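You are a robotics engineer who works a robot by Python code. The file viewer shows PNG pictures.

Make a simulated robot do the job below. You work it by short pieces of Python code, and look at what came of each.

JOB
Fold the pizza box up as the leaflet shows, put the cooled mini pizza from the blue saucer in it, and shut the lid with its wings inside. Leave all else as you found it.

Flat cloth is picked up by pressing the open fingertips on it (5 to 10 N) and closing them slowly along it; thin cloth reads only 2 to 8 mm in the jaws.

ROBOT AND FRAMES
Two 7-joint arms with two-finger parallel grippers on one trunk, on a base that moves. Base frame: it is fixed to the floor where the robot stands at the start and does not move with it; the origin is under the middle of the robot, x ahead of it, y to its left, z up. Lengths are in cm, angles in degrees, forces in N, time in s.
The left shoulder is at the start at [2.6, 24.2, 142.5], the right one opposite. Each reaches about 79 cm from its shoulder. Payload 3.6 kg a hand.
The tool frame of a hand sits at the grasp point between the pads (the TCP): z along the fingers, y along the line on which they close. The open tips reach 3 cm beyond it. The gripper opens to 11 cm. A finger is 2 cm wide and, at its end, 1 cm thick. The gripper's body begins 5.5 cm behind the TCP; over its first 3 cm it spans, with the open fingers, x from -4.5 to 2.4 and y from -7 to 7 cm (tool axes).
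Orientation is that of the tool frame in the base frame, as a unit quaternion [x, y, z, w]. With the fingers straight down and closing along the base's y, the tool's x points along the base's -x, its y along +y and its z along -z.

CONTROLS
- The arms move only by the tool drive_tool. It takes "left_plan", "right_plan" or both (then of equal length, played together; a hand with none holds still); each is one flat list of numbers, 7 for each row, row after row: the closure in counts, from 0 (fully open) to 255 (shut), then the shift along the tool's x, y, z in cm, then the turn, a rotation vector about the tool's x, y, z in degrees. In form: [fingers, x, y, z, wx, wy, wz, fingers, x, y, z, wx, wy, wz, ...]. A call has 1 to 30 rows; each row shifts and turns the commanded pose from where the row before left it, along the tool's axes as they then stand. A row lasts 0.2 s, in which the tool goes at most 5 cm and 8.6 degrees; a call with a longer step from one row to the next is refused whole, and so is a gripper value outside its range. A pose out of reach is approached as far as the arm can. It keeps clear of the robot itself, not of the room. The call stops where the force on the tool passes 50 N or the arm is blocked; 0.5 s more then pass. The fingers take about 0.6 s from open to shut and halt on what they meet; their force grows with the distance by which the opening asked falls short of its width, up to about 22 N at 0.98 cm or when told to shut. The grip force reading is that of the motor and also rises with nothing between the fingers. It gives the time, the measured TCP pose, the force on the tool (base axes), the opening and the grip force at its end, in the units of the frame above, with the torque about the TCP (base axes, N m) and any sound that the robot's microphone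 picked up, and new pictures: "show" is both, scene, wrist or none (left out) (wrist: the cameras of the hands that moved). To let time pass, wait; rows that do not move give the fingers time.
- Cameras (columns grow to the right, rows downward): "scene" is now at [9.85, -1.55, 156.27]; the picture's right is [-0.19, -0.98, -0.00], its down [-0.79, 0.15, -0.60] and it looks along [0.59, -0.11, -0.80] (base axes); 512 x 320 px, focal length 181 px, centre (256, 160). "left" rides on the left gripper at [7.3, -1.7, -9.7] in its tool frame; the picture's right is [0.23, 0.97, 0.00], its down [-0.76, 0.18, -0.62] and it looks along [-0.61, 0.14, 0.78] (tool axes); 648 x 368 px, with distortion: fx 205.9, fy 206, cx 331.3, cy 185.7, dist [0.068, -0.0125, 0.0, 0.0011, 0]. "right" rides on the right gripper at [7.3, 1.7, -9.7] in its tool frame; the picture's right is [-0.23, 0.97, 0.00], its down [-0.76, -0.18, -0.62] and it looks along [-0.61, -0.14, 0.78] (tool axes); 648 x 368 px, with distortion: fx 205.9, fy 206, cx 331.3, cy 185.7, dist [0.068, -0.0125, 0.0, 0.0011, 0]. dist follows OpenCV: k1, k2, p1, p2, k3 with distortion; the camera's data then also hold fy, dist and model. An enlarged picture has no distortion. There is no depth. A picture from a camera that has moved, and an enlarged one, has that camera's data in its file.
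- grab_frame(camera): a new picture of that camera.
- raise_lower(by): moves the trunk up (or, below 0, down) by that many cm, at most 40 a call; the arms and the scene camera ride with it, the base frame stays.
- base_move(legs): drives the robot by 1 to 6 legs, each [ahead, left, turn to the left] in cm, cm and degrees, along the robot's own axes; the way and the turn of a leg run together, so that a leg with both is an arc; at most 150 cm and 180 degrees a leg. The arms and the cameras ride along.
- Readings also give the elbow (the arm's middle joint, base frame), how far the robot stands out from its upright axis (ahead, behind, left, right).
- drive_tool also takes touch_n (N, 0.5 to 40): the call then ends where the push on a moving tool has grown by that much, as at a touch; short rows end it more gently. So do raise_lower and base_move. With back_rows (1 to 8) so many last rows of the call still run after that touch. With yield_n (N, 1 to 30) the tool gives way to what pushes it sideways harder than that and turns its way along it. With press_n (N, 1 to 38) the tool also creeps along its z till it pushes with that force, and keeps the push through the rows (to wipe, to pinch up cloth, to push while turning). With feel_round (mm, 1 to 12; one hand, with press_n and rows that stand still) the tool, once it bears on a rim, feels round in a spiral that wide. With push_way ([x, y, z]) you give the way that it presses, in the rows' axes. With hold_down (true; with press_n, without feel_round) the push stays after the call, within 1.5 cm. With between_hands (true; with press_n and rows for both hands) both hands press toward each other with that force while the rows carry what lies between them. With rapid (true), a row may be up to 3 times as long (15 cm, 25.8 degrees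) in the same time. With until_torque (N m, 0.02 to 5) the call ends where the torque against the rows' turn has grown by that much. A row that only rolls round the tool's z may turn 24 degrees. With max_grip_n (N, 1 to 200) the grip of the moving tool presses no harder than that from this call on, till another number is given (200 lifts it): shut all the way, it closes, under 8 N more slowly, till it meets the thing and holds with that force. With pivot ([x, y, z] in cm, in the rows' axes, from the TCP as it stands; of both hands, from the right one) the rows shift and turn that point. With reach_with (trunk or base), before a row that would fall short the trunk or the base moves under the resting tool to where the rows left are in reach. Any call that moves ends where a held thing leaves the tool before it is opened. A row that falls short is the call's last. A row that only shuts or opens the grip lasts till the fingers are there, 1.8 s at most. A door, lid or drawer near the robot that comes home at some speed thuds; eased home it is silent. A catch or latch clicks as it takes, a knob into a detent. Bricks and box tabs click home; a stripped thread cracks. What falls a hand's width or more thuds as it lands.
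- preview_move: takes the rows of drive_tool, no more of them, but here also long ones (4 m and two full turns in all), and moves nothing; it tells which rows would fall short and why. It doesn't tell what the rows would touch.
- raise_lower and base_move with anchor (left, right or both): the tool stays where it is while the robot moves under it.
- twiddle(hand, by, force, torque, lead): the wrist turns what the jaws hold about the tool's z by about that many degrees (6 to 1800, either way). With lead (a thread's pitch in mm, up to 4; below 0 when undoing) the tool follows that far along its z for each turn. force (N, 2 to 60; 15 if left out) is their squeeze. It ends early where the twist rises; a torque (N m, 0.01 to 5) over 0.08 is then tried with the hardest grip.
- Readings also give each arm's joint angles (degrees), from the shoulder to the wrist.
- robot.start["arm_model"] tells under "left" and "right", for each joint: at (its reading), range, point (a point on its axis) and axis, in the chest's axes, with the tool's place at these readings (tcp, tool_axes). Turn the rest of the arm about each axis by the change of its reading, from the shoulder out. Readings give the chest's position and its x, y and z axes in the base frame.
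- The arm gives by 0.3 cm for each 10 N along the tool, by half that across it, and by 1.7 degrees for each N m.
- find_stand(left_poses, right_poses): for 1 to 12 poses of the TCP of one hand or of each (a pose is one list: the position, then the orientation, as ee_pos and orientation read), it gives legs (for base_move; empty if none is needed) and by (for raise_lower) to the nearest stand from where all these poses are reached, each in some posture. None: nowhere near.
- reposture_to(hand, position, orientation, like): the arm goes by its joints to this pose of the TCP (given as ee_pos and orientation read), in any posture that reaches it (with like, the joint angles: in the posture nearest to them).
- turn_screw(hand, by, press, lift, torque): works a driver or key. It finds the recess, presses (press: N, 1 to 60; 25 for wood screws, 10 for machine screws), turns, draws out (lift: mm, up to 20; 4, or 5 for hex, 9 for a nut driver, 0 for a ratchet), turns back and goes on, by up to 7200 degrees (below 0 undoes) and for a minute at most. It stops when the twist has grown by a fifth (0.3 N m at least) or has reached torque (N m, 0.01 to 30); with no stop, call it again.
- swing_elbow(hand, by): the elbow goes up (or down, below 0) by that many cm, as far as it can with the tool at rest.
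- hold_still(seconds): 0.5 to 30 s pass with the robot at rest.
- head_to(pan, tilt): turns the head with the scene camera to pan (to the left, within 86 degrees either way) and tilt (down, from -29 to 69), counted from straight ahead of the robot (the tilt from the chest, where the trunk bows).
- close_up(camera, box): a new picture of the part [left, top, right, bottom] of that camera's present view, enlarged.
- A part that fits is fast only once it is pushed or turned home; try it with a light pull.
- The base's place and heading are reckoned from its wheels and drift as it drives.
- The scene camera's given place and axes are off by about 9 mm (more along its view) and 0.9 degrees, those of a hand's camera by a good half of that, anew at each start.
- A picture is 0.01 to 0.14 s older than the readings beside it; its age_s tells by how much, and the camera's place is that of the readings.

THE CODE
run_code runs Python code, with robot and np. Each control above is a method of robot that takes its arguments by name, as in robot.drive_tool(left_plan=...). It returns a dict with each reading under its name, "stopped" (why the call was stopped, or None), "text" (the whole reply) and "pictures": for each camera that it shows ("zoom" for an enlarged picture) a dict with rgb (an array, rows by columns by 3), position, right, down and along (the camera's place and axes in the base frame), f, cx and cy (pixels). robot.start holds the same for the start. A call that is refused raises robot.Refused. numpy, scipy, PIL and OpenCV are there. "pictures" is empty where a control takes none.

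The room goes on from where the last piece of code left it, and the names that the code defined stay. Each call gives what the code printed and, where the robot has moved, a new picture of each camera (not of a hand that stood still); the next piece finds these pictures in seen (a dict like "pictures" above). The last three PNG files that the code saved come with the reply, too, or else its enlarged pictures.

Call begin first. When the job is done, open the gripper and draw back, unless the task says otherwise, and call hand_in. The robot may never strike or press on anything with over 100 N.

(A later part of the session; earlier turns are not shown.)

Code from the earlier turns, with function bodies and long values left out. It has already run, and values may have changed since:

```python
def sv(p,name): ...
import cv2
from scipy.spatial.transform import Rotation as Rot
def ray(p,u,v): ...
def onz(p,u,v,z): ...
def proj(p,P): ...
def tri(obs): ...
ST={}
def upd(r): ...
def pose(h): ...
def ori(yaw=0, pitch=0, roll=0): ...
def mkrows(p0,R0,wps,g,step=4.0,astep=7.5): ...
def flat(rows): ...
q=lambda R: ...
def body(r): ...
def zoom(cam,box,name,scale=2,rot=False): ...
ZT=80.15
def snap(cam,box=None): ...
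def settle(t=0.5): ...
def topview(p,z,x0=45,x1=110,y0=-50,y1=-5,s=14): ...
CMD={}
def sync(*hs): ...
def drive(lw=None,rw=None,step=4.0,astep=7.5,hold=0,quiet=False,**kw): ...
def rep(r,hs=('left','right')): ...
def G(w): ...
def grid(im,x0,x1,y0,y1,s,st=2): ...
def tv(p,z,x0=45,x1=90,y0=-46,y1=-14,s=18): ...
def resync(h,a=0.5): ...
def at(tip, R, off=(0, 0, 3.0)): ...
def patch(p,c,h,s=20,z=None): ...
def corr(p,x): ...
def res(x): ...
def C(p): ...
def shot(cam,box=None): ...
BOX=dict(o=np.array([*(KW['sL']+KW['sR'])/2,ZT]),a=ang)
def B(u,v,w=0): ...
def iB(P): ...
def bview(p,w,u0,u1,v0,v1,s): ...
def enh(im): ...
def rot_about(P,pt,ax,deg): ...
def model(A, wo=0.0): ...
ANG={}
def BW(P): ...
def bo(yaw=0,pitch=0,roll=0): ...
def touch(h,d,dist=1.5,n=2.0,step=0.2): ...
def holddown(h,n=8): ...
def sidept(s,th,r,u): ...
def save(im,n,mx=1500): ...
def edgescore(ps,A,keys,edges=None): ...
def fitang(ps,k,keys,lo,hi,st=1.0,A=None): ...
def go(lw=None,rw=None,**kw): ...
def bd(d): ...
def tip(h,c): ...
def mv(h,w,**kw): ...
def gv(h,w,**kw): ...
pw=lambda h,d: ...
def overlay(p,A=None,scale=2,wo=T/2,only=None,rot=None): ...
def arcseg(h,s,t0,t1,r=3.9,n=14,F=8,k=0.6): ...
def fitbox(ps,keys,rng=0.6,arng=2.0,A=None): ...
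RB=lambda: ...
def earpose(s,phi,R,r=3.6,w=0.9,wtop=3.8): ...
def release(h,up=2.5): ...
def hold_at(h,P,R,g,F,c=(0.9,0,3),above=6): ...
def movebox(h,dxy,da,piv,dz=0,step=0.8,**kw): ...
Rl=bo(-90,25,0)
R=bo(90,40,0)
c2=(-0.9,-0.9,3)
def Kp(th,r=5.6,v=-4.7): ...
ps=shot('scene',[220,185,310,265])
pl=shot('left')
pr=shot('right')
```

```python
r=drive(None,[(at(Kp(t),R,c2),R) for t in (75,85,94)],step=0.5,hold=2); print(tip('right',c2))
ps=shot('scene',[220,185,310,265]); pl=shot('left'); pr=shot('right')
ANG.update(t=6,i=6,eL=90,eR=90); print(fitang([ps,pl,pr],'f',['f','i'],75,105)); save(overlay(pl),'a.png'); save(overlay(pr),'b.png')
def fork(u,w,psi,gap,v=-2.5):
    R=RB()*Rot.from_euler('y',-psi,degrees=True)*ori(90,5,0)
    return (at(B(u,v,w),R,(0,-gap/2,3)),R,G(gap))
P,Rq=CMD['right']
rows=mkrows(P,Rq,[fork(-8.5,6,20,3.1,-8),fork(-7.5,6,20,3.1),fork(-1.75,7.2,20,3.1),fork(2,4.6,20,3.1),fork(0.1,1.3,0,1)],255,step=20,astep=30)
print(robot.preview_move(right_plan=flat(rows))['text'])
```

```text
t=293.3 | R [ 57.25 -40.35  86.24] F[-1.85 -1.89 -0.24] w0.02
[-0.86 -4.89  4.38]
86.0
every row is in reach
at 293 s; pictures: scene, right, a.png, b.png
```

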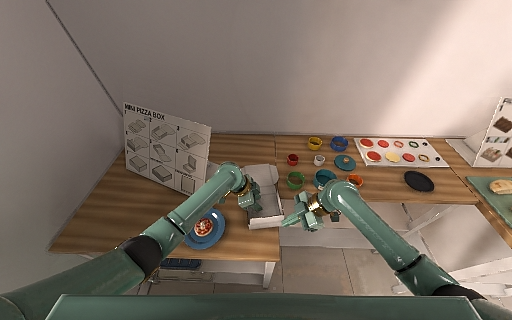

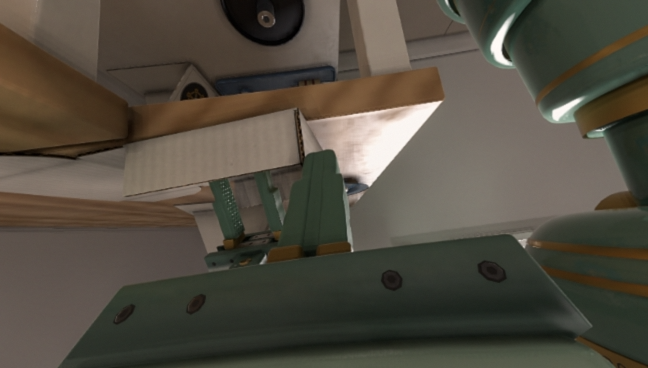

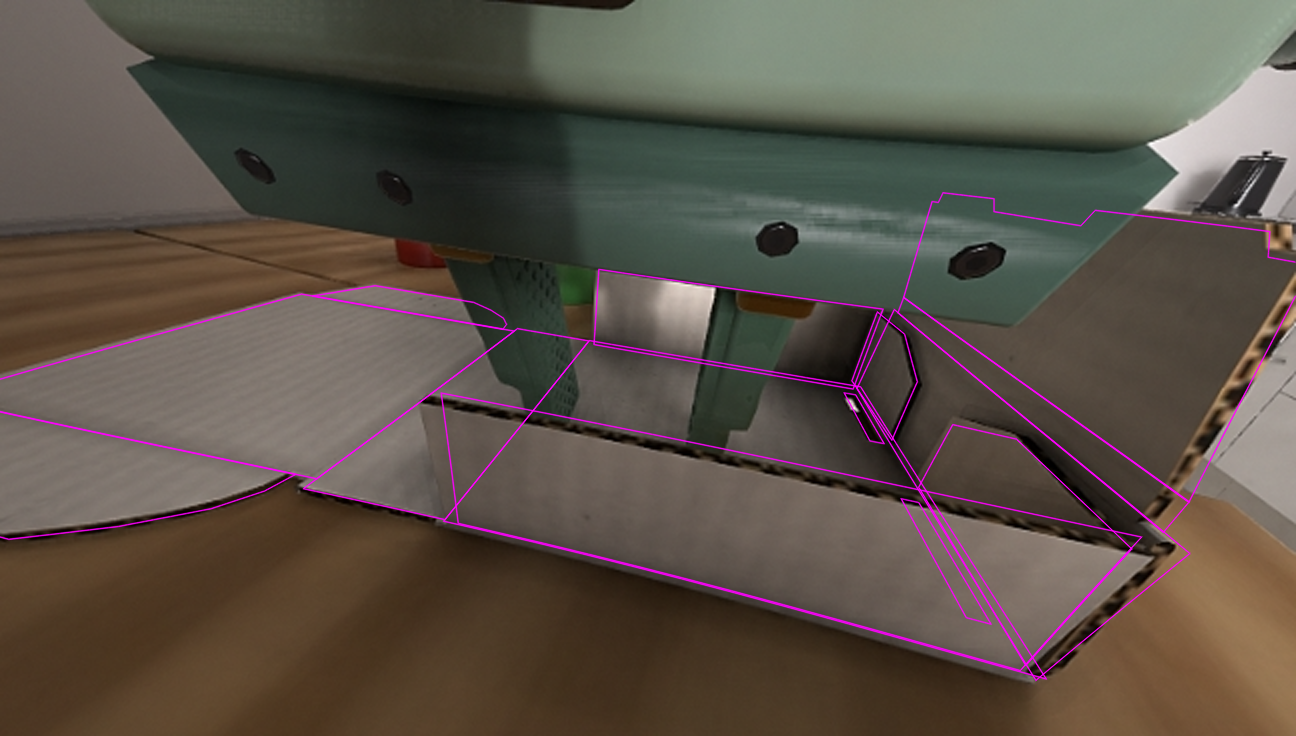

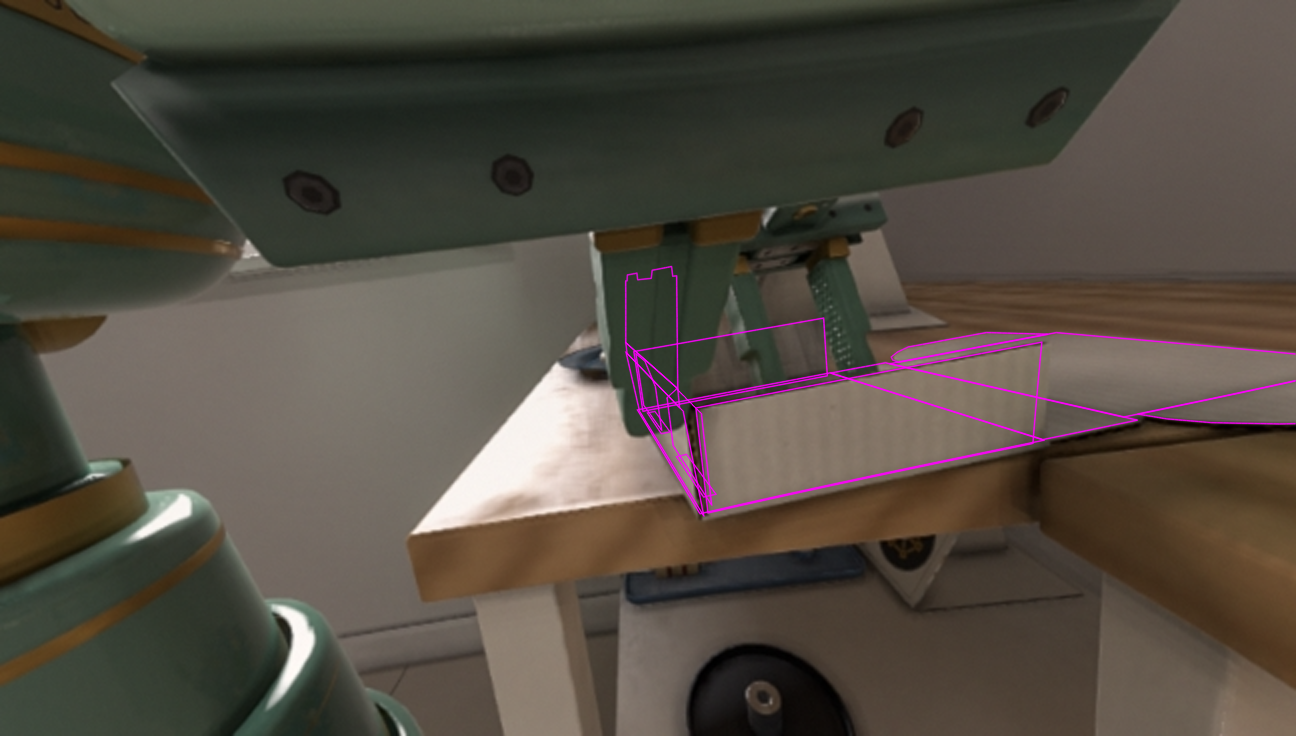

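```python
r=drive(None,[(at(Kp(t),R,c2),R) for t in (80,65,50,42)]+[(at(Kp(42,v=-8.5)+bd([-2,0,1]),R,c2),R)],step=0.8,hold=1)
go(None,[fork(-8.5,5.5,20,3.1,-8),fork(-8.5,5.5,20,3.1)],hold=2); e=lambda:tip('right',(0,-ST['right_width']/2,3)); print(e())
pl=shot('left'); pr=shot('right'); ANG.update(t=1,i=1,eL=85,eR=86)
print(fitang([pl,pr],'f',['f','i'],35,75)); save(overlay(pr),'b.png')
```

```text
t=296.2 | R [ 51.48 -44.82  85.35] F[-0.3 -0.7  0.1] w0.02
t=298.4 | R [ 47.36 -36.9   88.03] F[-0.12  0.65 -0.54] w3.09
[-8.63 -2.54  5.61]
55.0
at 298 s; pictures: scene, right, b.png
```

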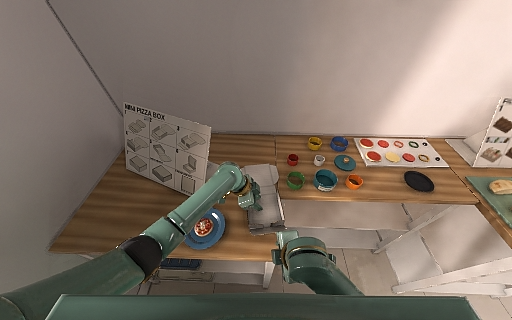

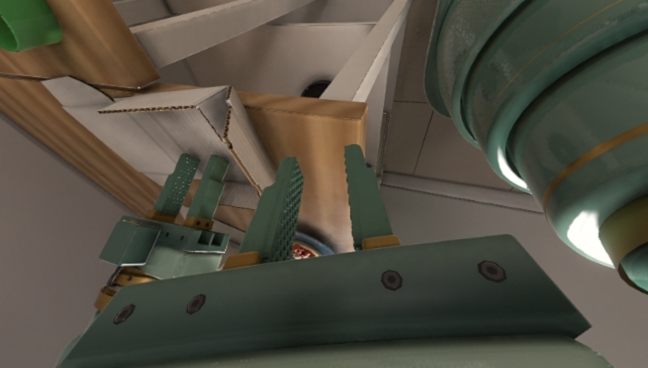

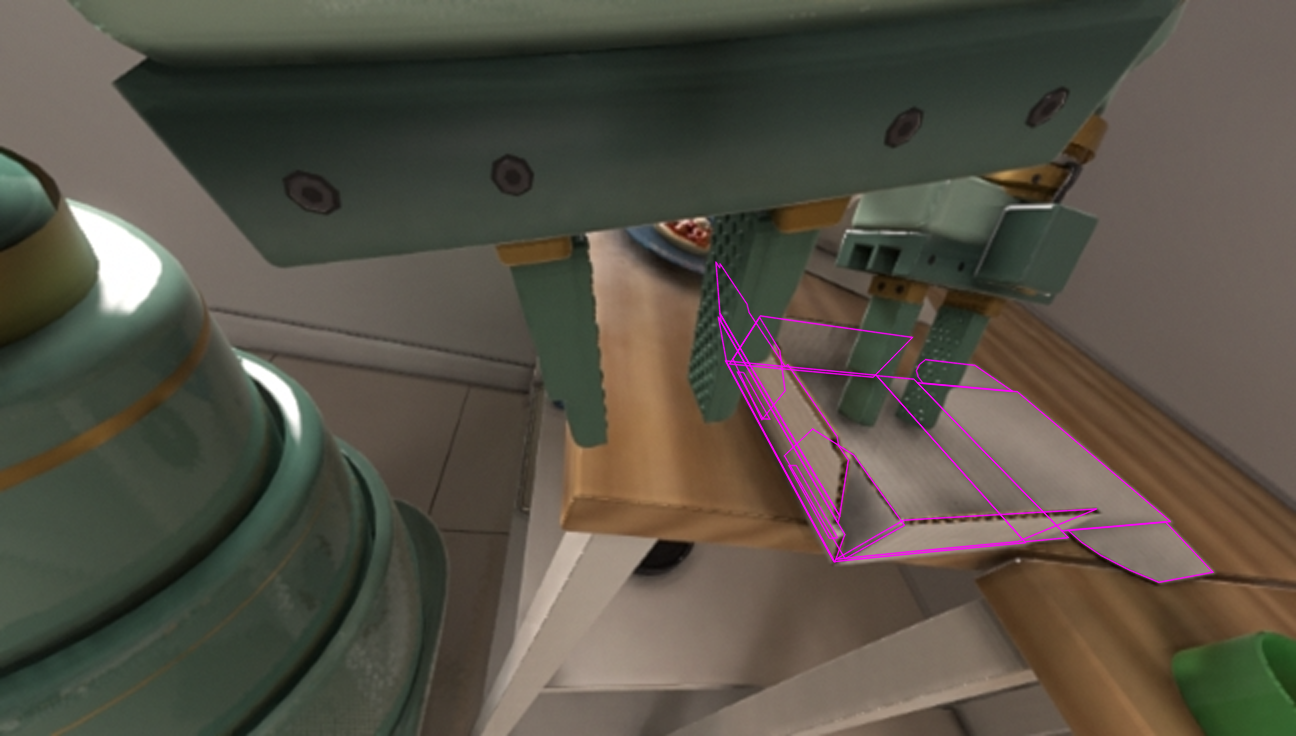

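```python
r=drive(None,[fork(-5.8,6.1,20,3.1),fork(-3.8,6.9,20,3.1),fork(-1.75,7.2,20,3.1),fork(0,7.0,20,3.1)],step=0.6,hold=1); print(e())
r=drive(None,[fork(0.8,6.55,20,3.1),fork(1.35,5.9,20,3.1)],step=0.4,hold=2); print(e())
pl=shot('left'); pr=shot('right'); ANG.update(f=90,t=30,i=30,eL=90,eR=90)
def fitfront(ps,fr=(80,100),Tr=(0,180),dr=20):
    best=None
    for it in range(2):
        for k,ks,rg in (('f',['f'],fr),):
            fitang(ps,k,ks,*rg)
        cand=[(Tt/2+d,Tt/2-d) for Tt in np.arange(Tr[0],Tr[1]+1,3) for d in np.arange(-dr,dr+1,10)]
        s=[edgescore(ps,{**ANG,'t':a,'i':b},['t','i']) for a,b in cand]; ANG['t'],ANG['i']=cand[int(np.argmax(s))]
    print({k:ANG[k] for k in 'fti'})
fitfront([pl,pr],Tr=(35,85)); save(overlay(pl),'a.png');save(overlay(pr),'b.png')
```

```text
t=302.0 | R [ 55.63 -35.75  89.28] F[-3.6 -0.5 -0.7] w3.05
[-0.31 -2.48  6.84]
t=303.7 | R [ 57.06 -35.56  88.39] F[-3.33  2.28  1.76] w3.07
[ 1.15 -2.46  5.97]
{'f': 91.0, 't': np.float64(36.5), 'i': np.float64(16.5)}
at 304 s; pictures: scene, right, a.png, b.png
```

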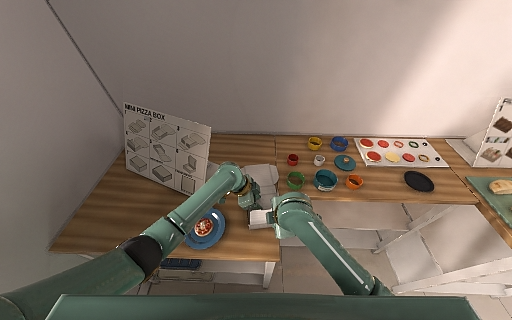

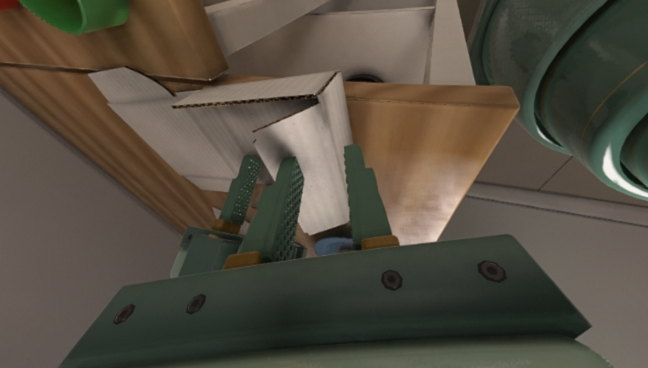

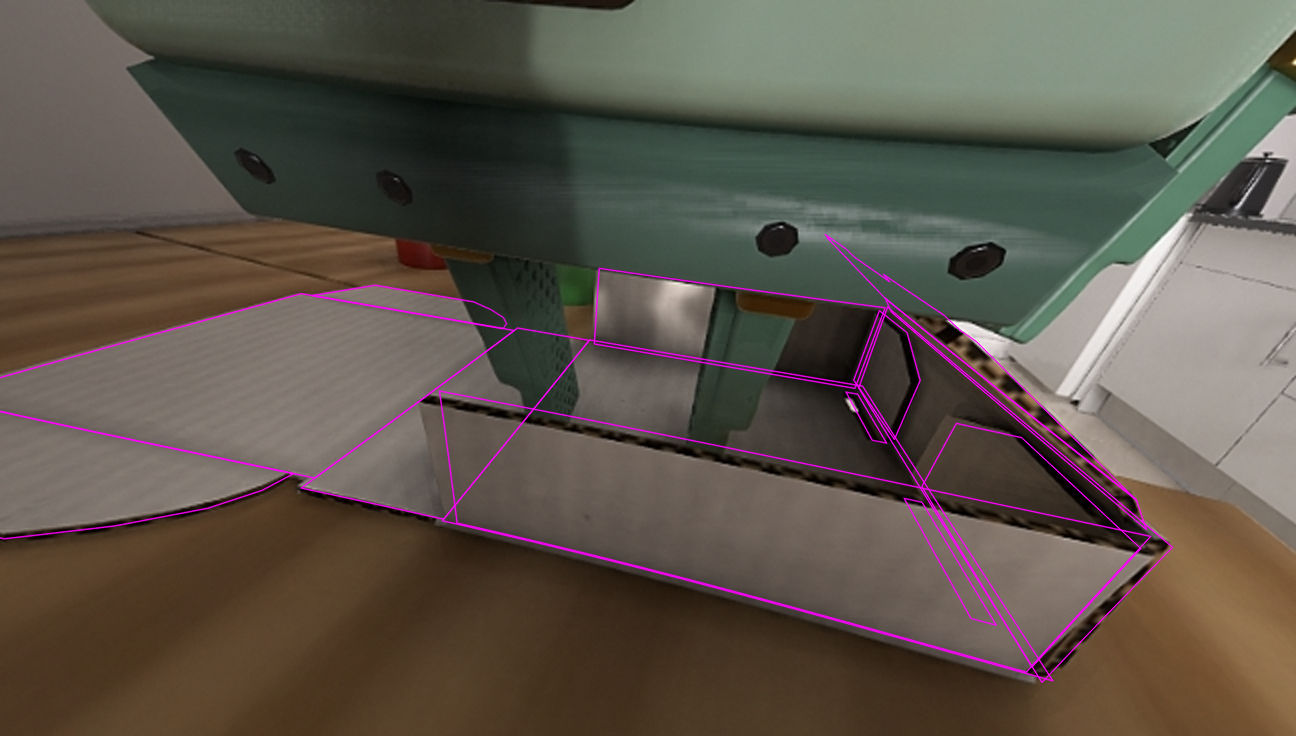

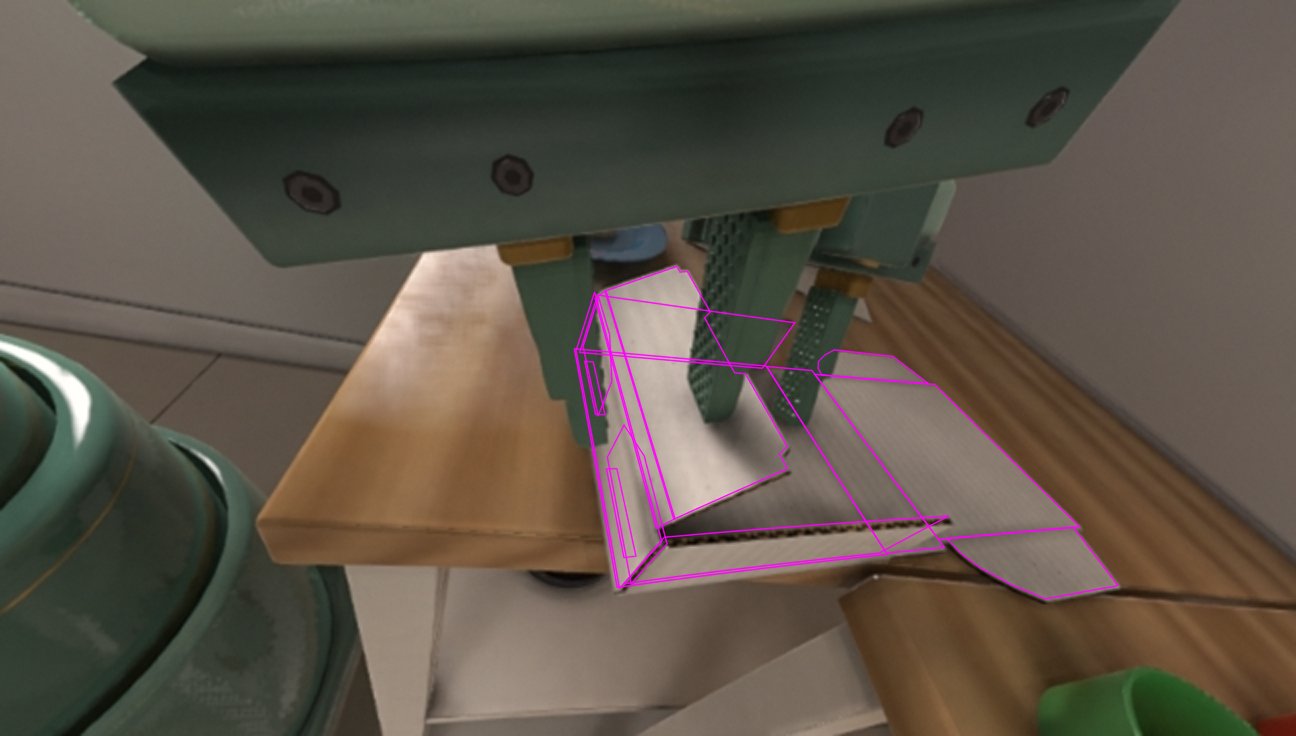

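```python
r=drive(None,[fork(1.8,5.2,20,3.1),fork(2.1,4.45,20,3.1)],step=0.35,hold=1); print(e())
r=drive(None,[fork(2.15,3.8,20,3.1),fork(2.1,3.1,20,3.1)],step=0.35,hold=2); print(e(),r['right_finger_force'])
pl=shot('left'); pr=shot('right')
fitfront([pl,pr],Tr=(90,140),dr=30); save(overlay(pl),'a.png');save(overlay(pr),'b.png')
```

```text
t=305.2 | R [ 57.82 -35.47  86.82] F[-1.8  0.   3.8] w3.11
[ 1.94 -2.49  4.41]
t=306.7 | R [ 57.97 -35.41  85.59] F[-0.15 -0.71  4.43] w3.11
[ 2.1  -2.44  3.18] 0.5
{'f': 91.0, 't': np.float64(70.0), 'i': np.float64(50.0)}
at 307 s; pictures: scene, right, a.png, b.png
```

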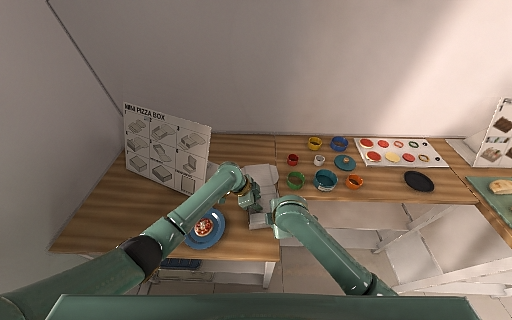

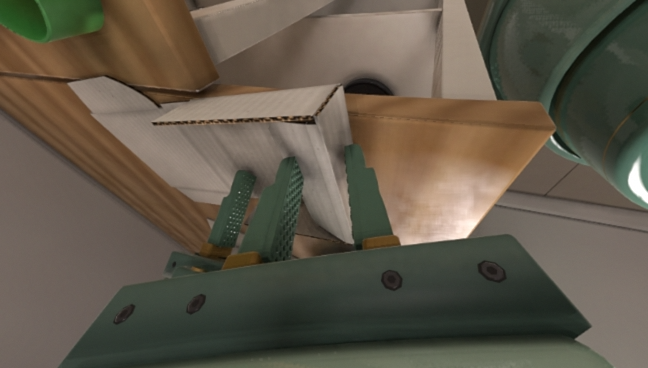

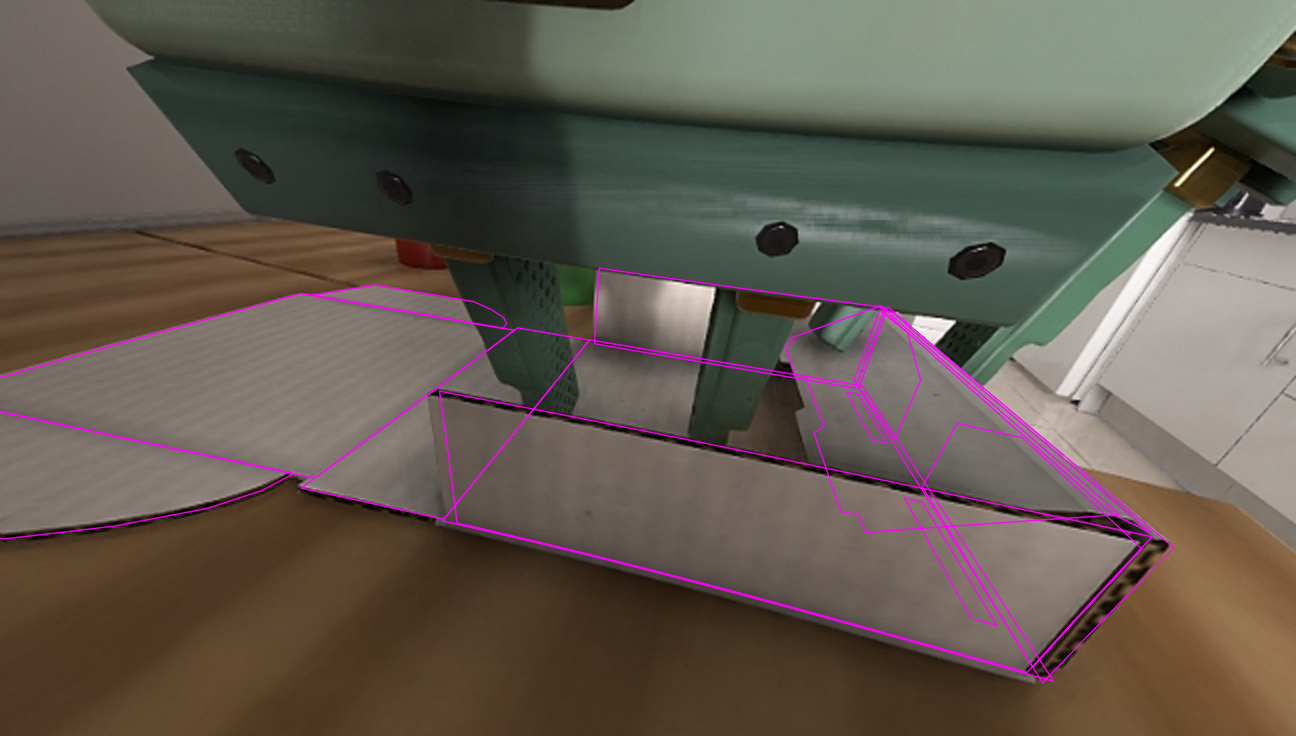

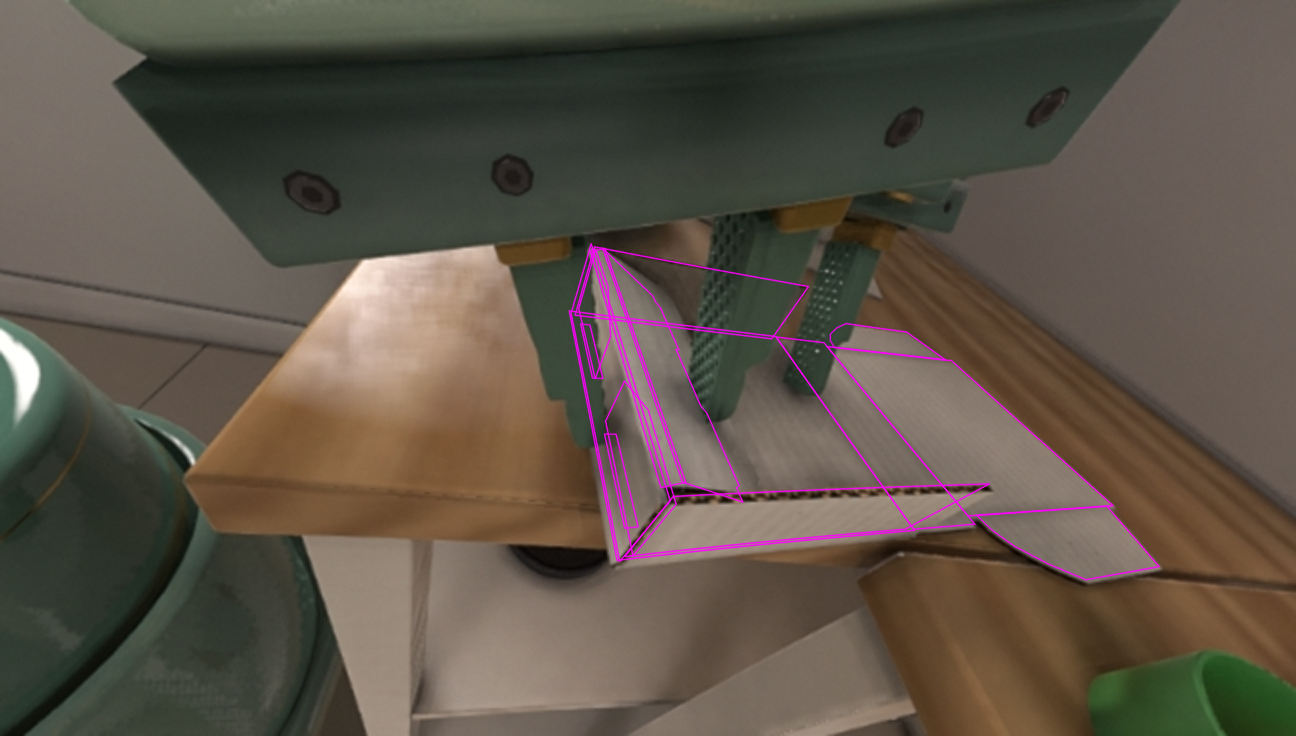

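```python
for a in ((1.8,2.45,15,2.78),(1.35,1.85,10,2.3),(0.85,1.5,5,1.78)):
    r=drive(None,[fork(*a)+(4,)],step=0.3,hold=2); print(e(),r['right_finger_force'])
pl=shot('left'); pr=shot('right')
fitfront([pl,pr],Tr=(140,180),dr=20); save(overlay(pl),'a.png');save(overlay(pr),'b.png')
```

```text
t=308.0 | R [ 57.86 -35.56  85.3 ] F[ 1.35 -0.91  5.78] w2.86
[ 1.65 -2.56  2.65] 0.9
t=309.3 | R [ 58.01 -35.48  84.95] F[ 2.19 -0.23  4.75] w2.33
[ 1.33 -2.5   2.08] 1.6
t=310.6 | R [ 58.34 -35.27  84.79] F[ 3.83 -0.61  6.77] w1.9
[ 1.22 -2.34  1.76] 2.9
{'f': 100.0, 't': np.float64(59.0), 'i': np.float64(99.0)}
at 311 s; pictures: scene, right, a.png, b.png
```

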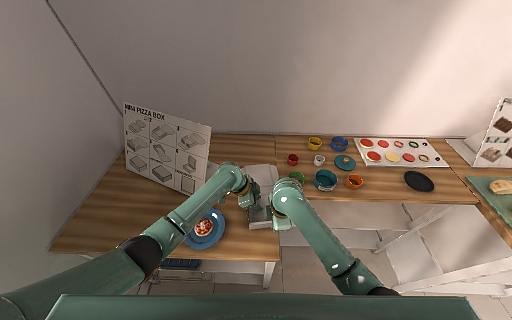

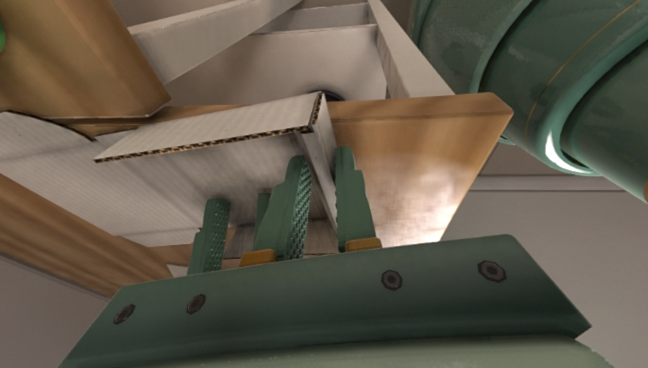

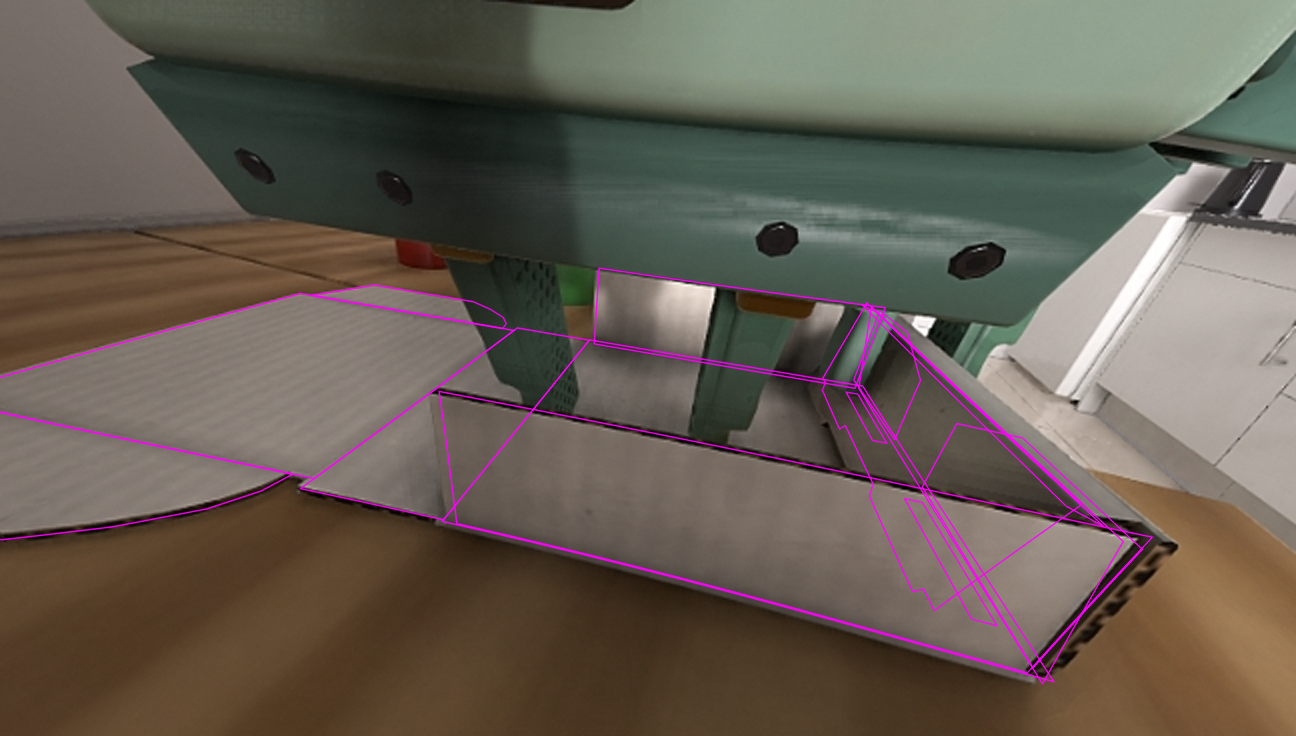

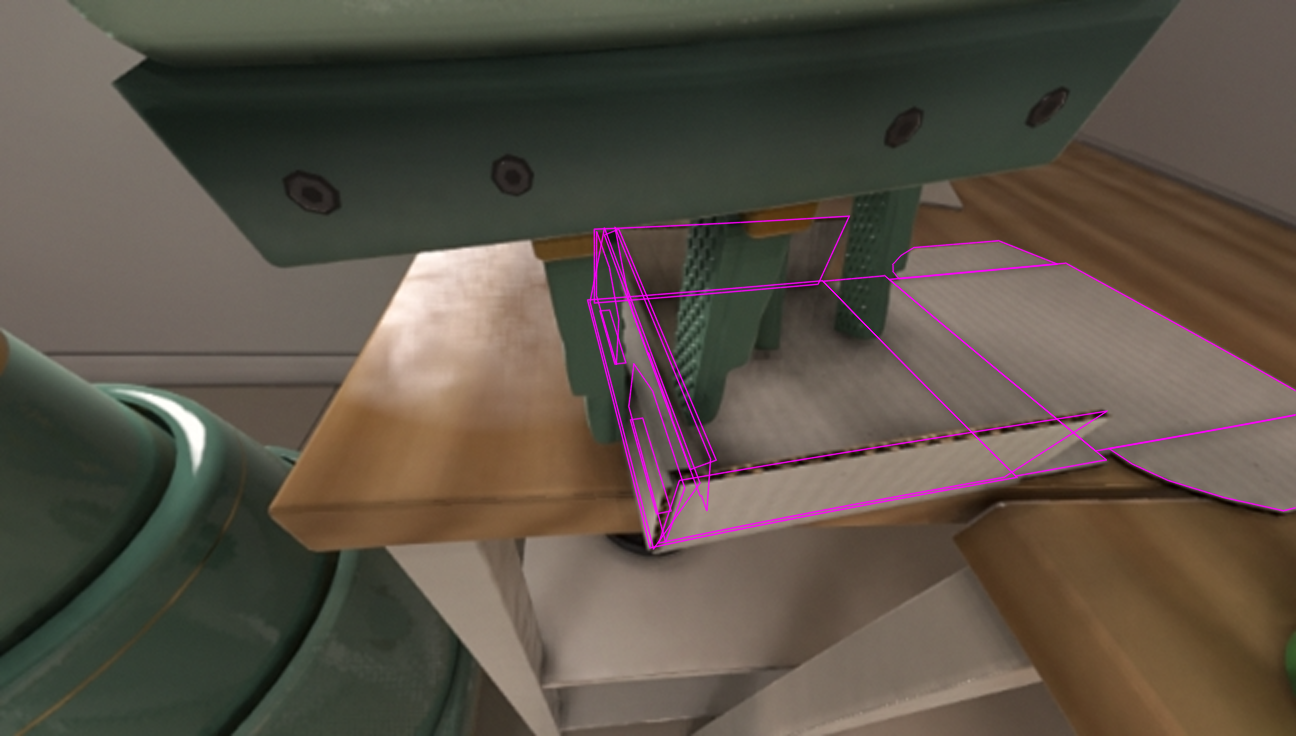

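```python
ANG['f']=90
for a in ((0.45,1.9,2,1.35),(0.1,2.0,0,0.95)):
    r=drive(None,[fork(*a)+(4,)],step=0.3,hold=2); print(e(),r['right_finger_force'])
pl=shot('left'); pr=shot('right')
uv=proj(pl,[B(0.5,-1,0.5)])[0]; z=shot('left',[uv[0]-70,uv[1]-45,uv[0]+70,uv[1]+45])
ANG.update(t=90,i=90); save(np.ascontiguousarray(cv2.resize(z['rgb'],None,fx=2,fy=2)[::-1,::-1]),'a.png');save(overlay(pr),'b.png')
```

```text
t=311.9 | R [ 58.19 -35.4   84.94] F[ 8.91  2.35 -3.68] w1.81
[ 0.87 -2.43  1.85] 8.6
t=313.2 | R [ 58.15 -35.42  84.98] F[ 9.6   2.89 -4.58] w1.79
[ 0.72 -2.46  1.86] 17.0
at 313 s; pictures: scene, right, a.png, b.png
```

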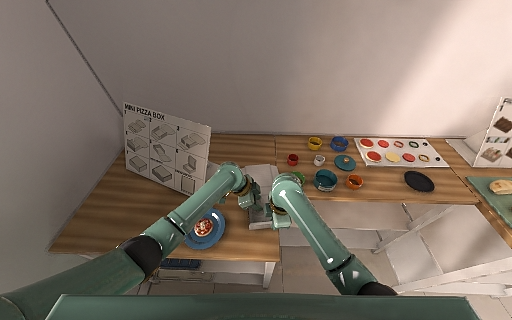

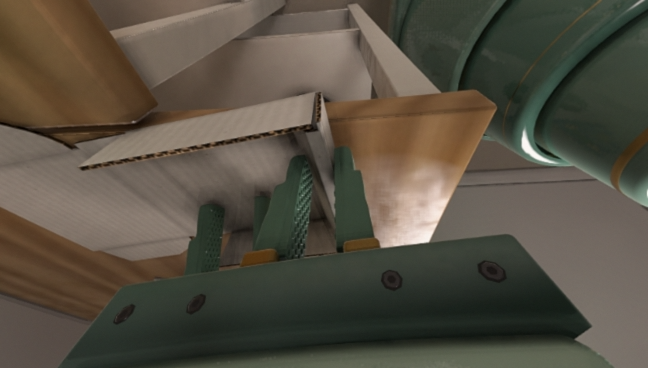

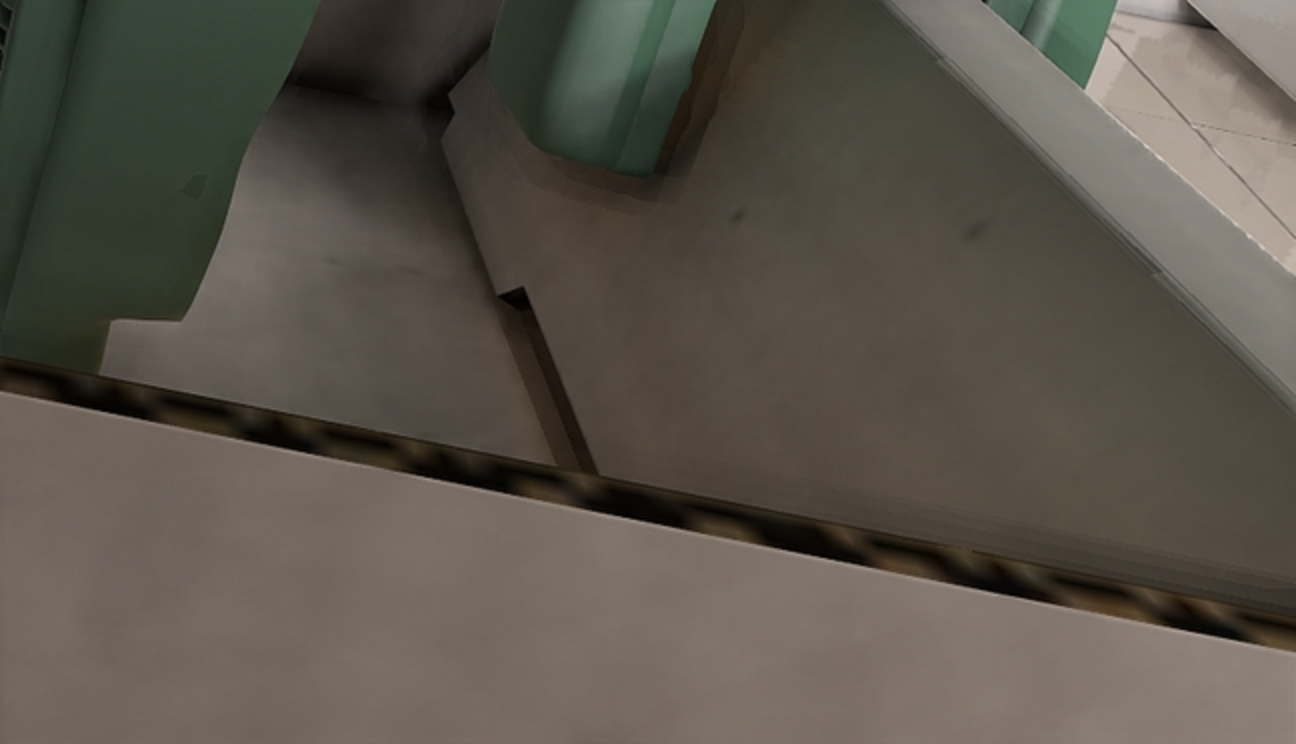

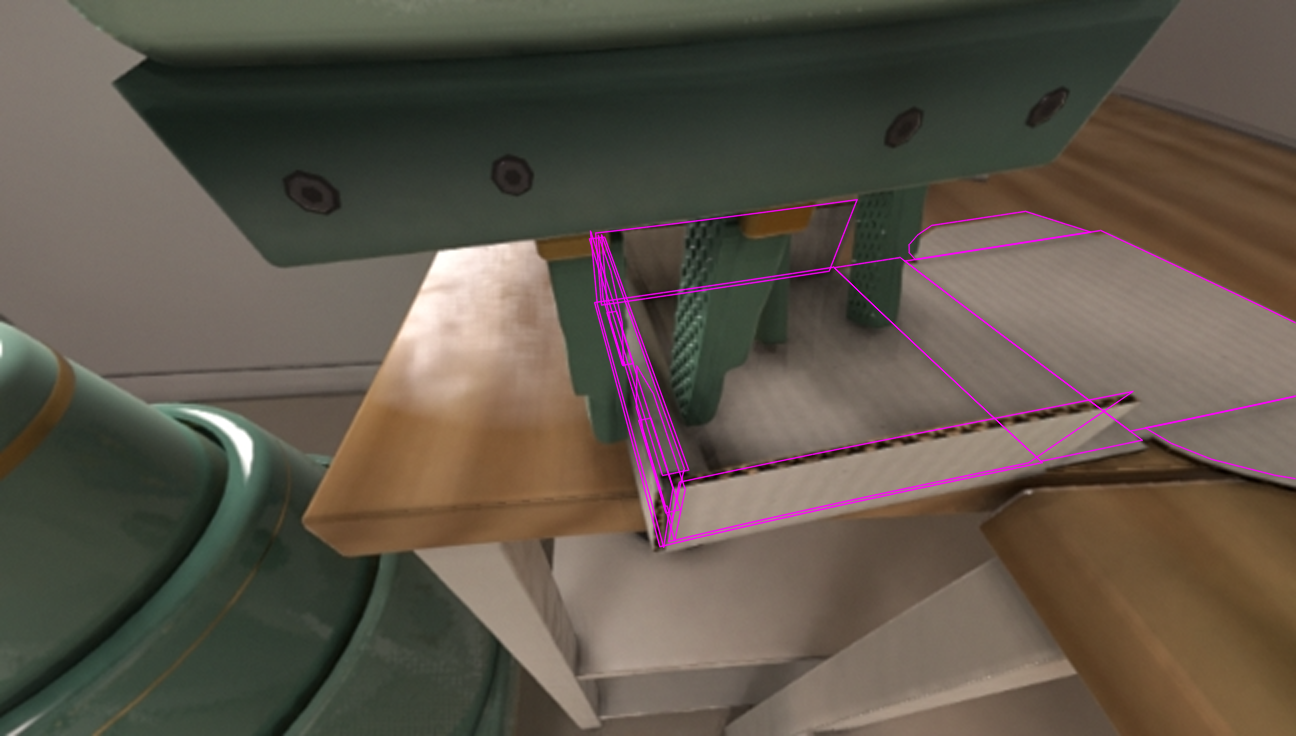

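```python
uv=proj(pr,[B(0,-6,3.0)])[0]; z=shot('right',[uv[0]-54,uv[1]-30,uv[0]+54,uv[1]+31])
def raw(z,s=2): 
    im=cv2.resize(z['rgb'],None,fx=s,fy=s,interpolation=cv2.INTER_CUBIC)
    im=(255*(im/255.)**0.7).astype(np.uint8)
    return np.ascontiguousarray(im[::-1,::-1] if z['cam']!='scene' else im)
save(raw(z),'a.png'); z1=z
uv=proj(pl,[B(0,6,3.5)])[0]; z=shot('left',[uv[0]-54,uv[1]-35,uv[0]+54,uv[1]+35]); save(raw(z),'b.png'); z2=z
save(raw(shot('scene',[240,205,292,238])),'c.png')
print(ST['right_moment'],ST['left_wrist_force'])
```

```text
[0.21, -0.52, 0.16] [-4.8, 1.9, 25.8]
at 313 s; pictures: a.png, b.png, c.png
```

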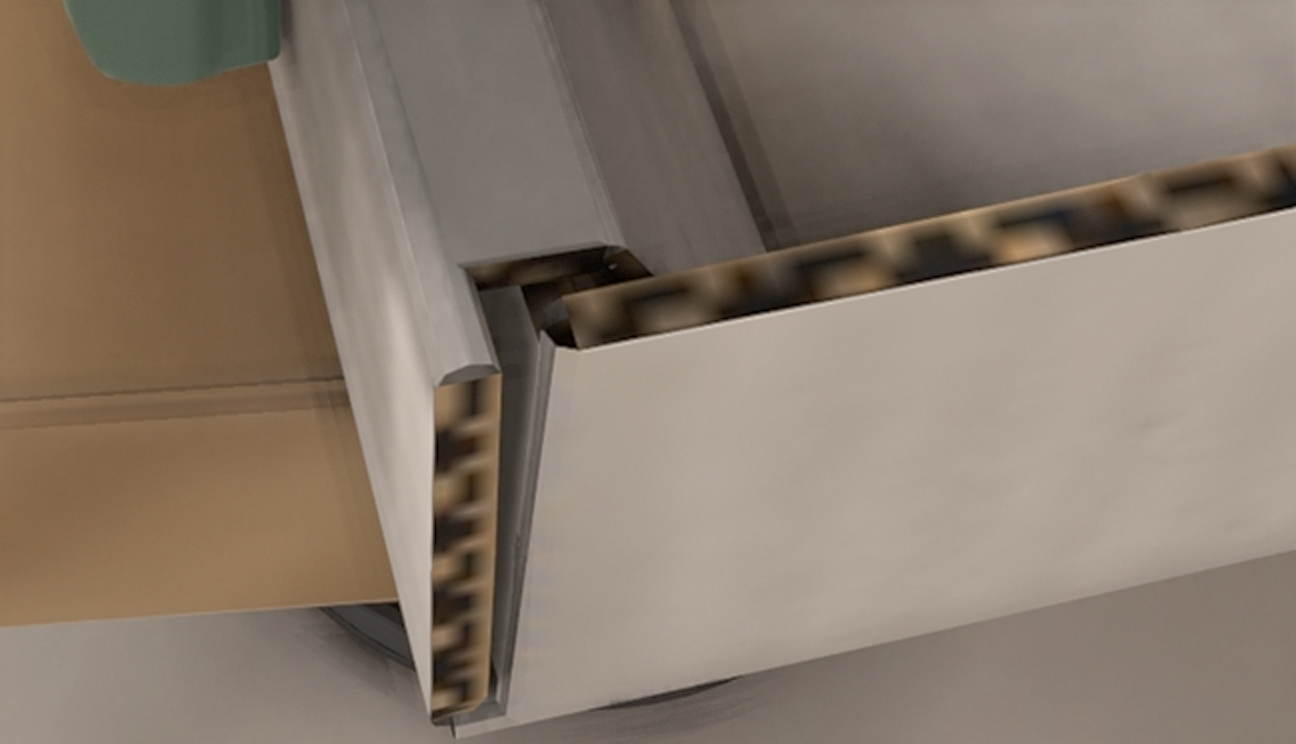

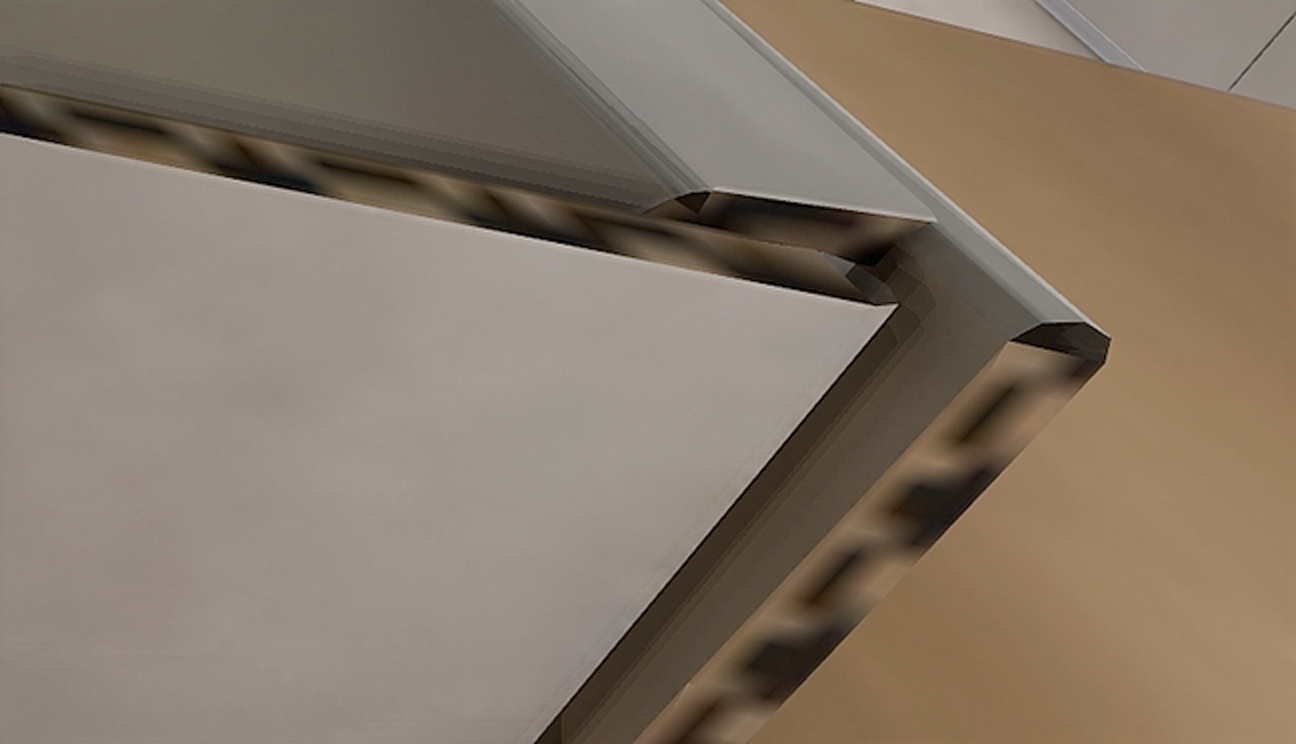

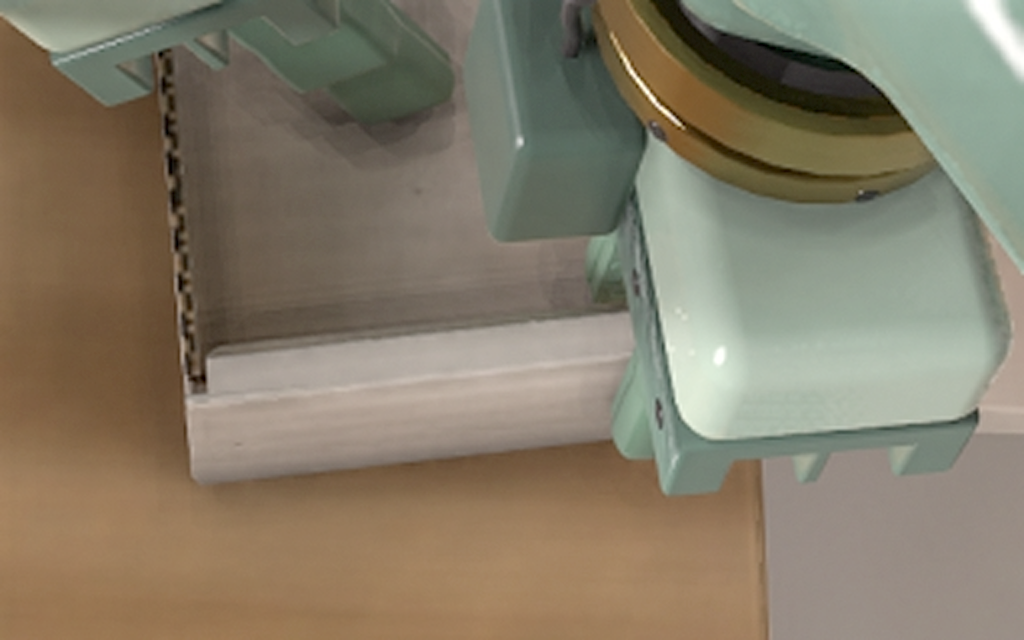

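```python
for a in ((0.1,2.15,5,0.95),(0.1,2.3,10,0.95)):
    r=drive(None,[fork(*a)+(3,)],step=0.3,hold=2); print(e(),r['right_finger_force'])
def looks():
    pl=shot('left'); pr=shot('right')
    uv=proj(pl,[B(0.5,-1,0.5)])[0]; z=shot('left',[uv[0]-70,uv[1]-45,uv[0]+70,uv[1]+45]); save(raw(z,1.5),'a.png')
    uv=proj(pl,[B(0,6,3.5)])[0]; z=shot('left',[uv[0]-54,uv[1]-35,uv[0]+54,uv[1]+35]); save(raw(z,1.5),'b.png')
looks()
```

```text
t=314.3 | R [ 57.9  -35.36  84.95] F[ 9.5   3.2  -3.32] w1.55
[ 0.59 -2.36  1.9 ] 12.6
t=315.4 | R [ 57.56 -35.52  85.1 ] F[10.    3.6  -4.58] w1.51
[ 0.47 -2.49  2.15] 11.4
at 315 s; pictures: scene, right, a.png, b.png
```

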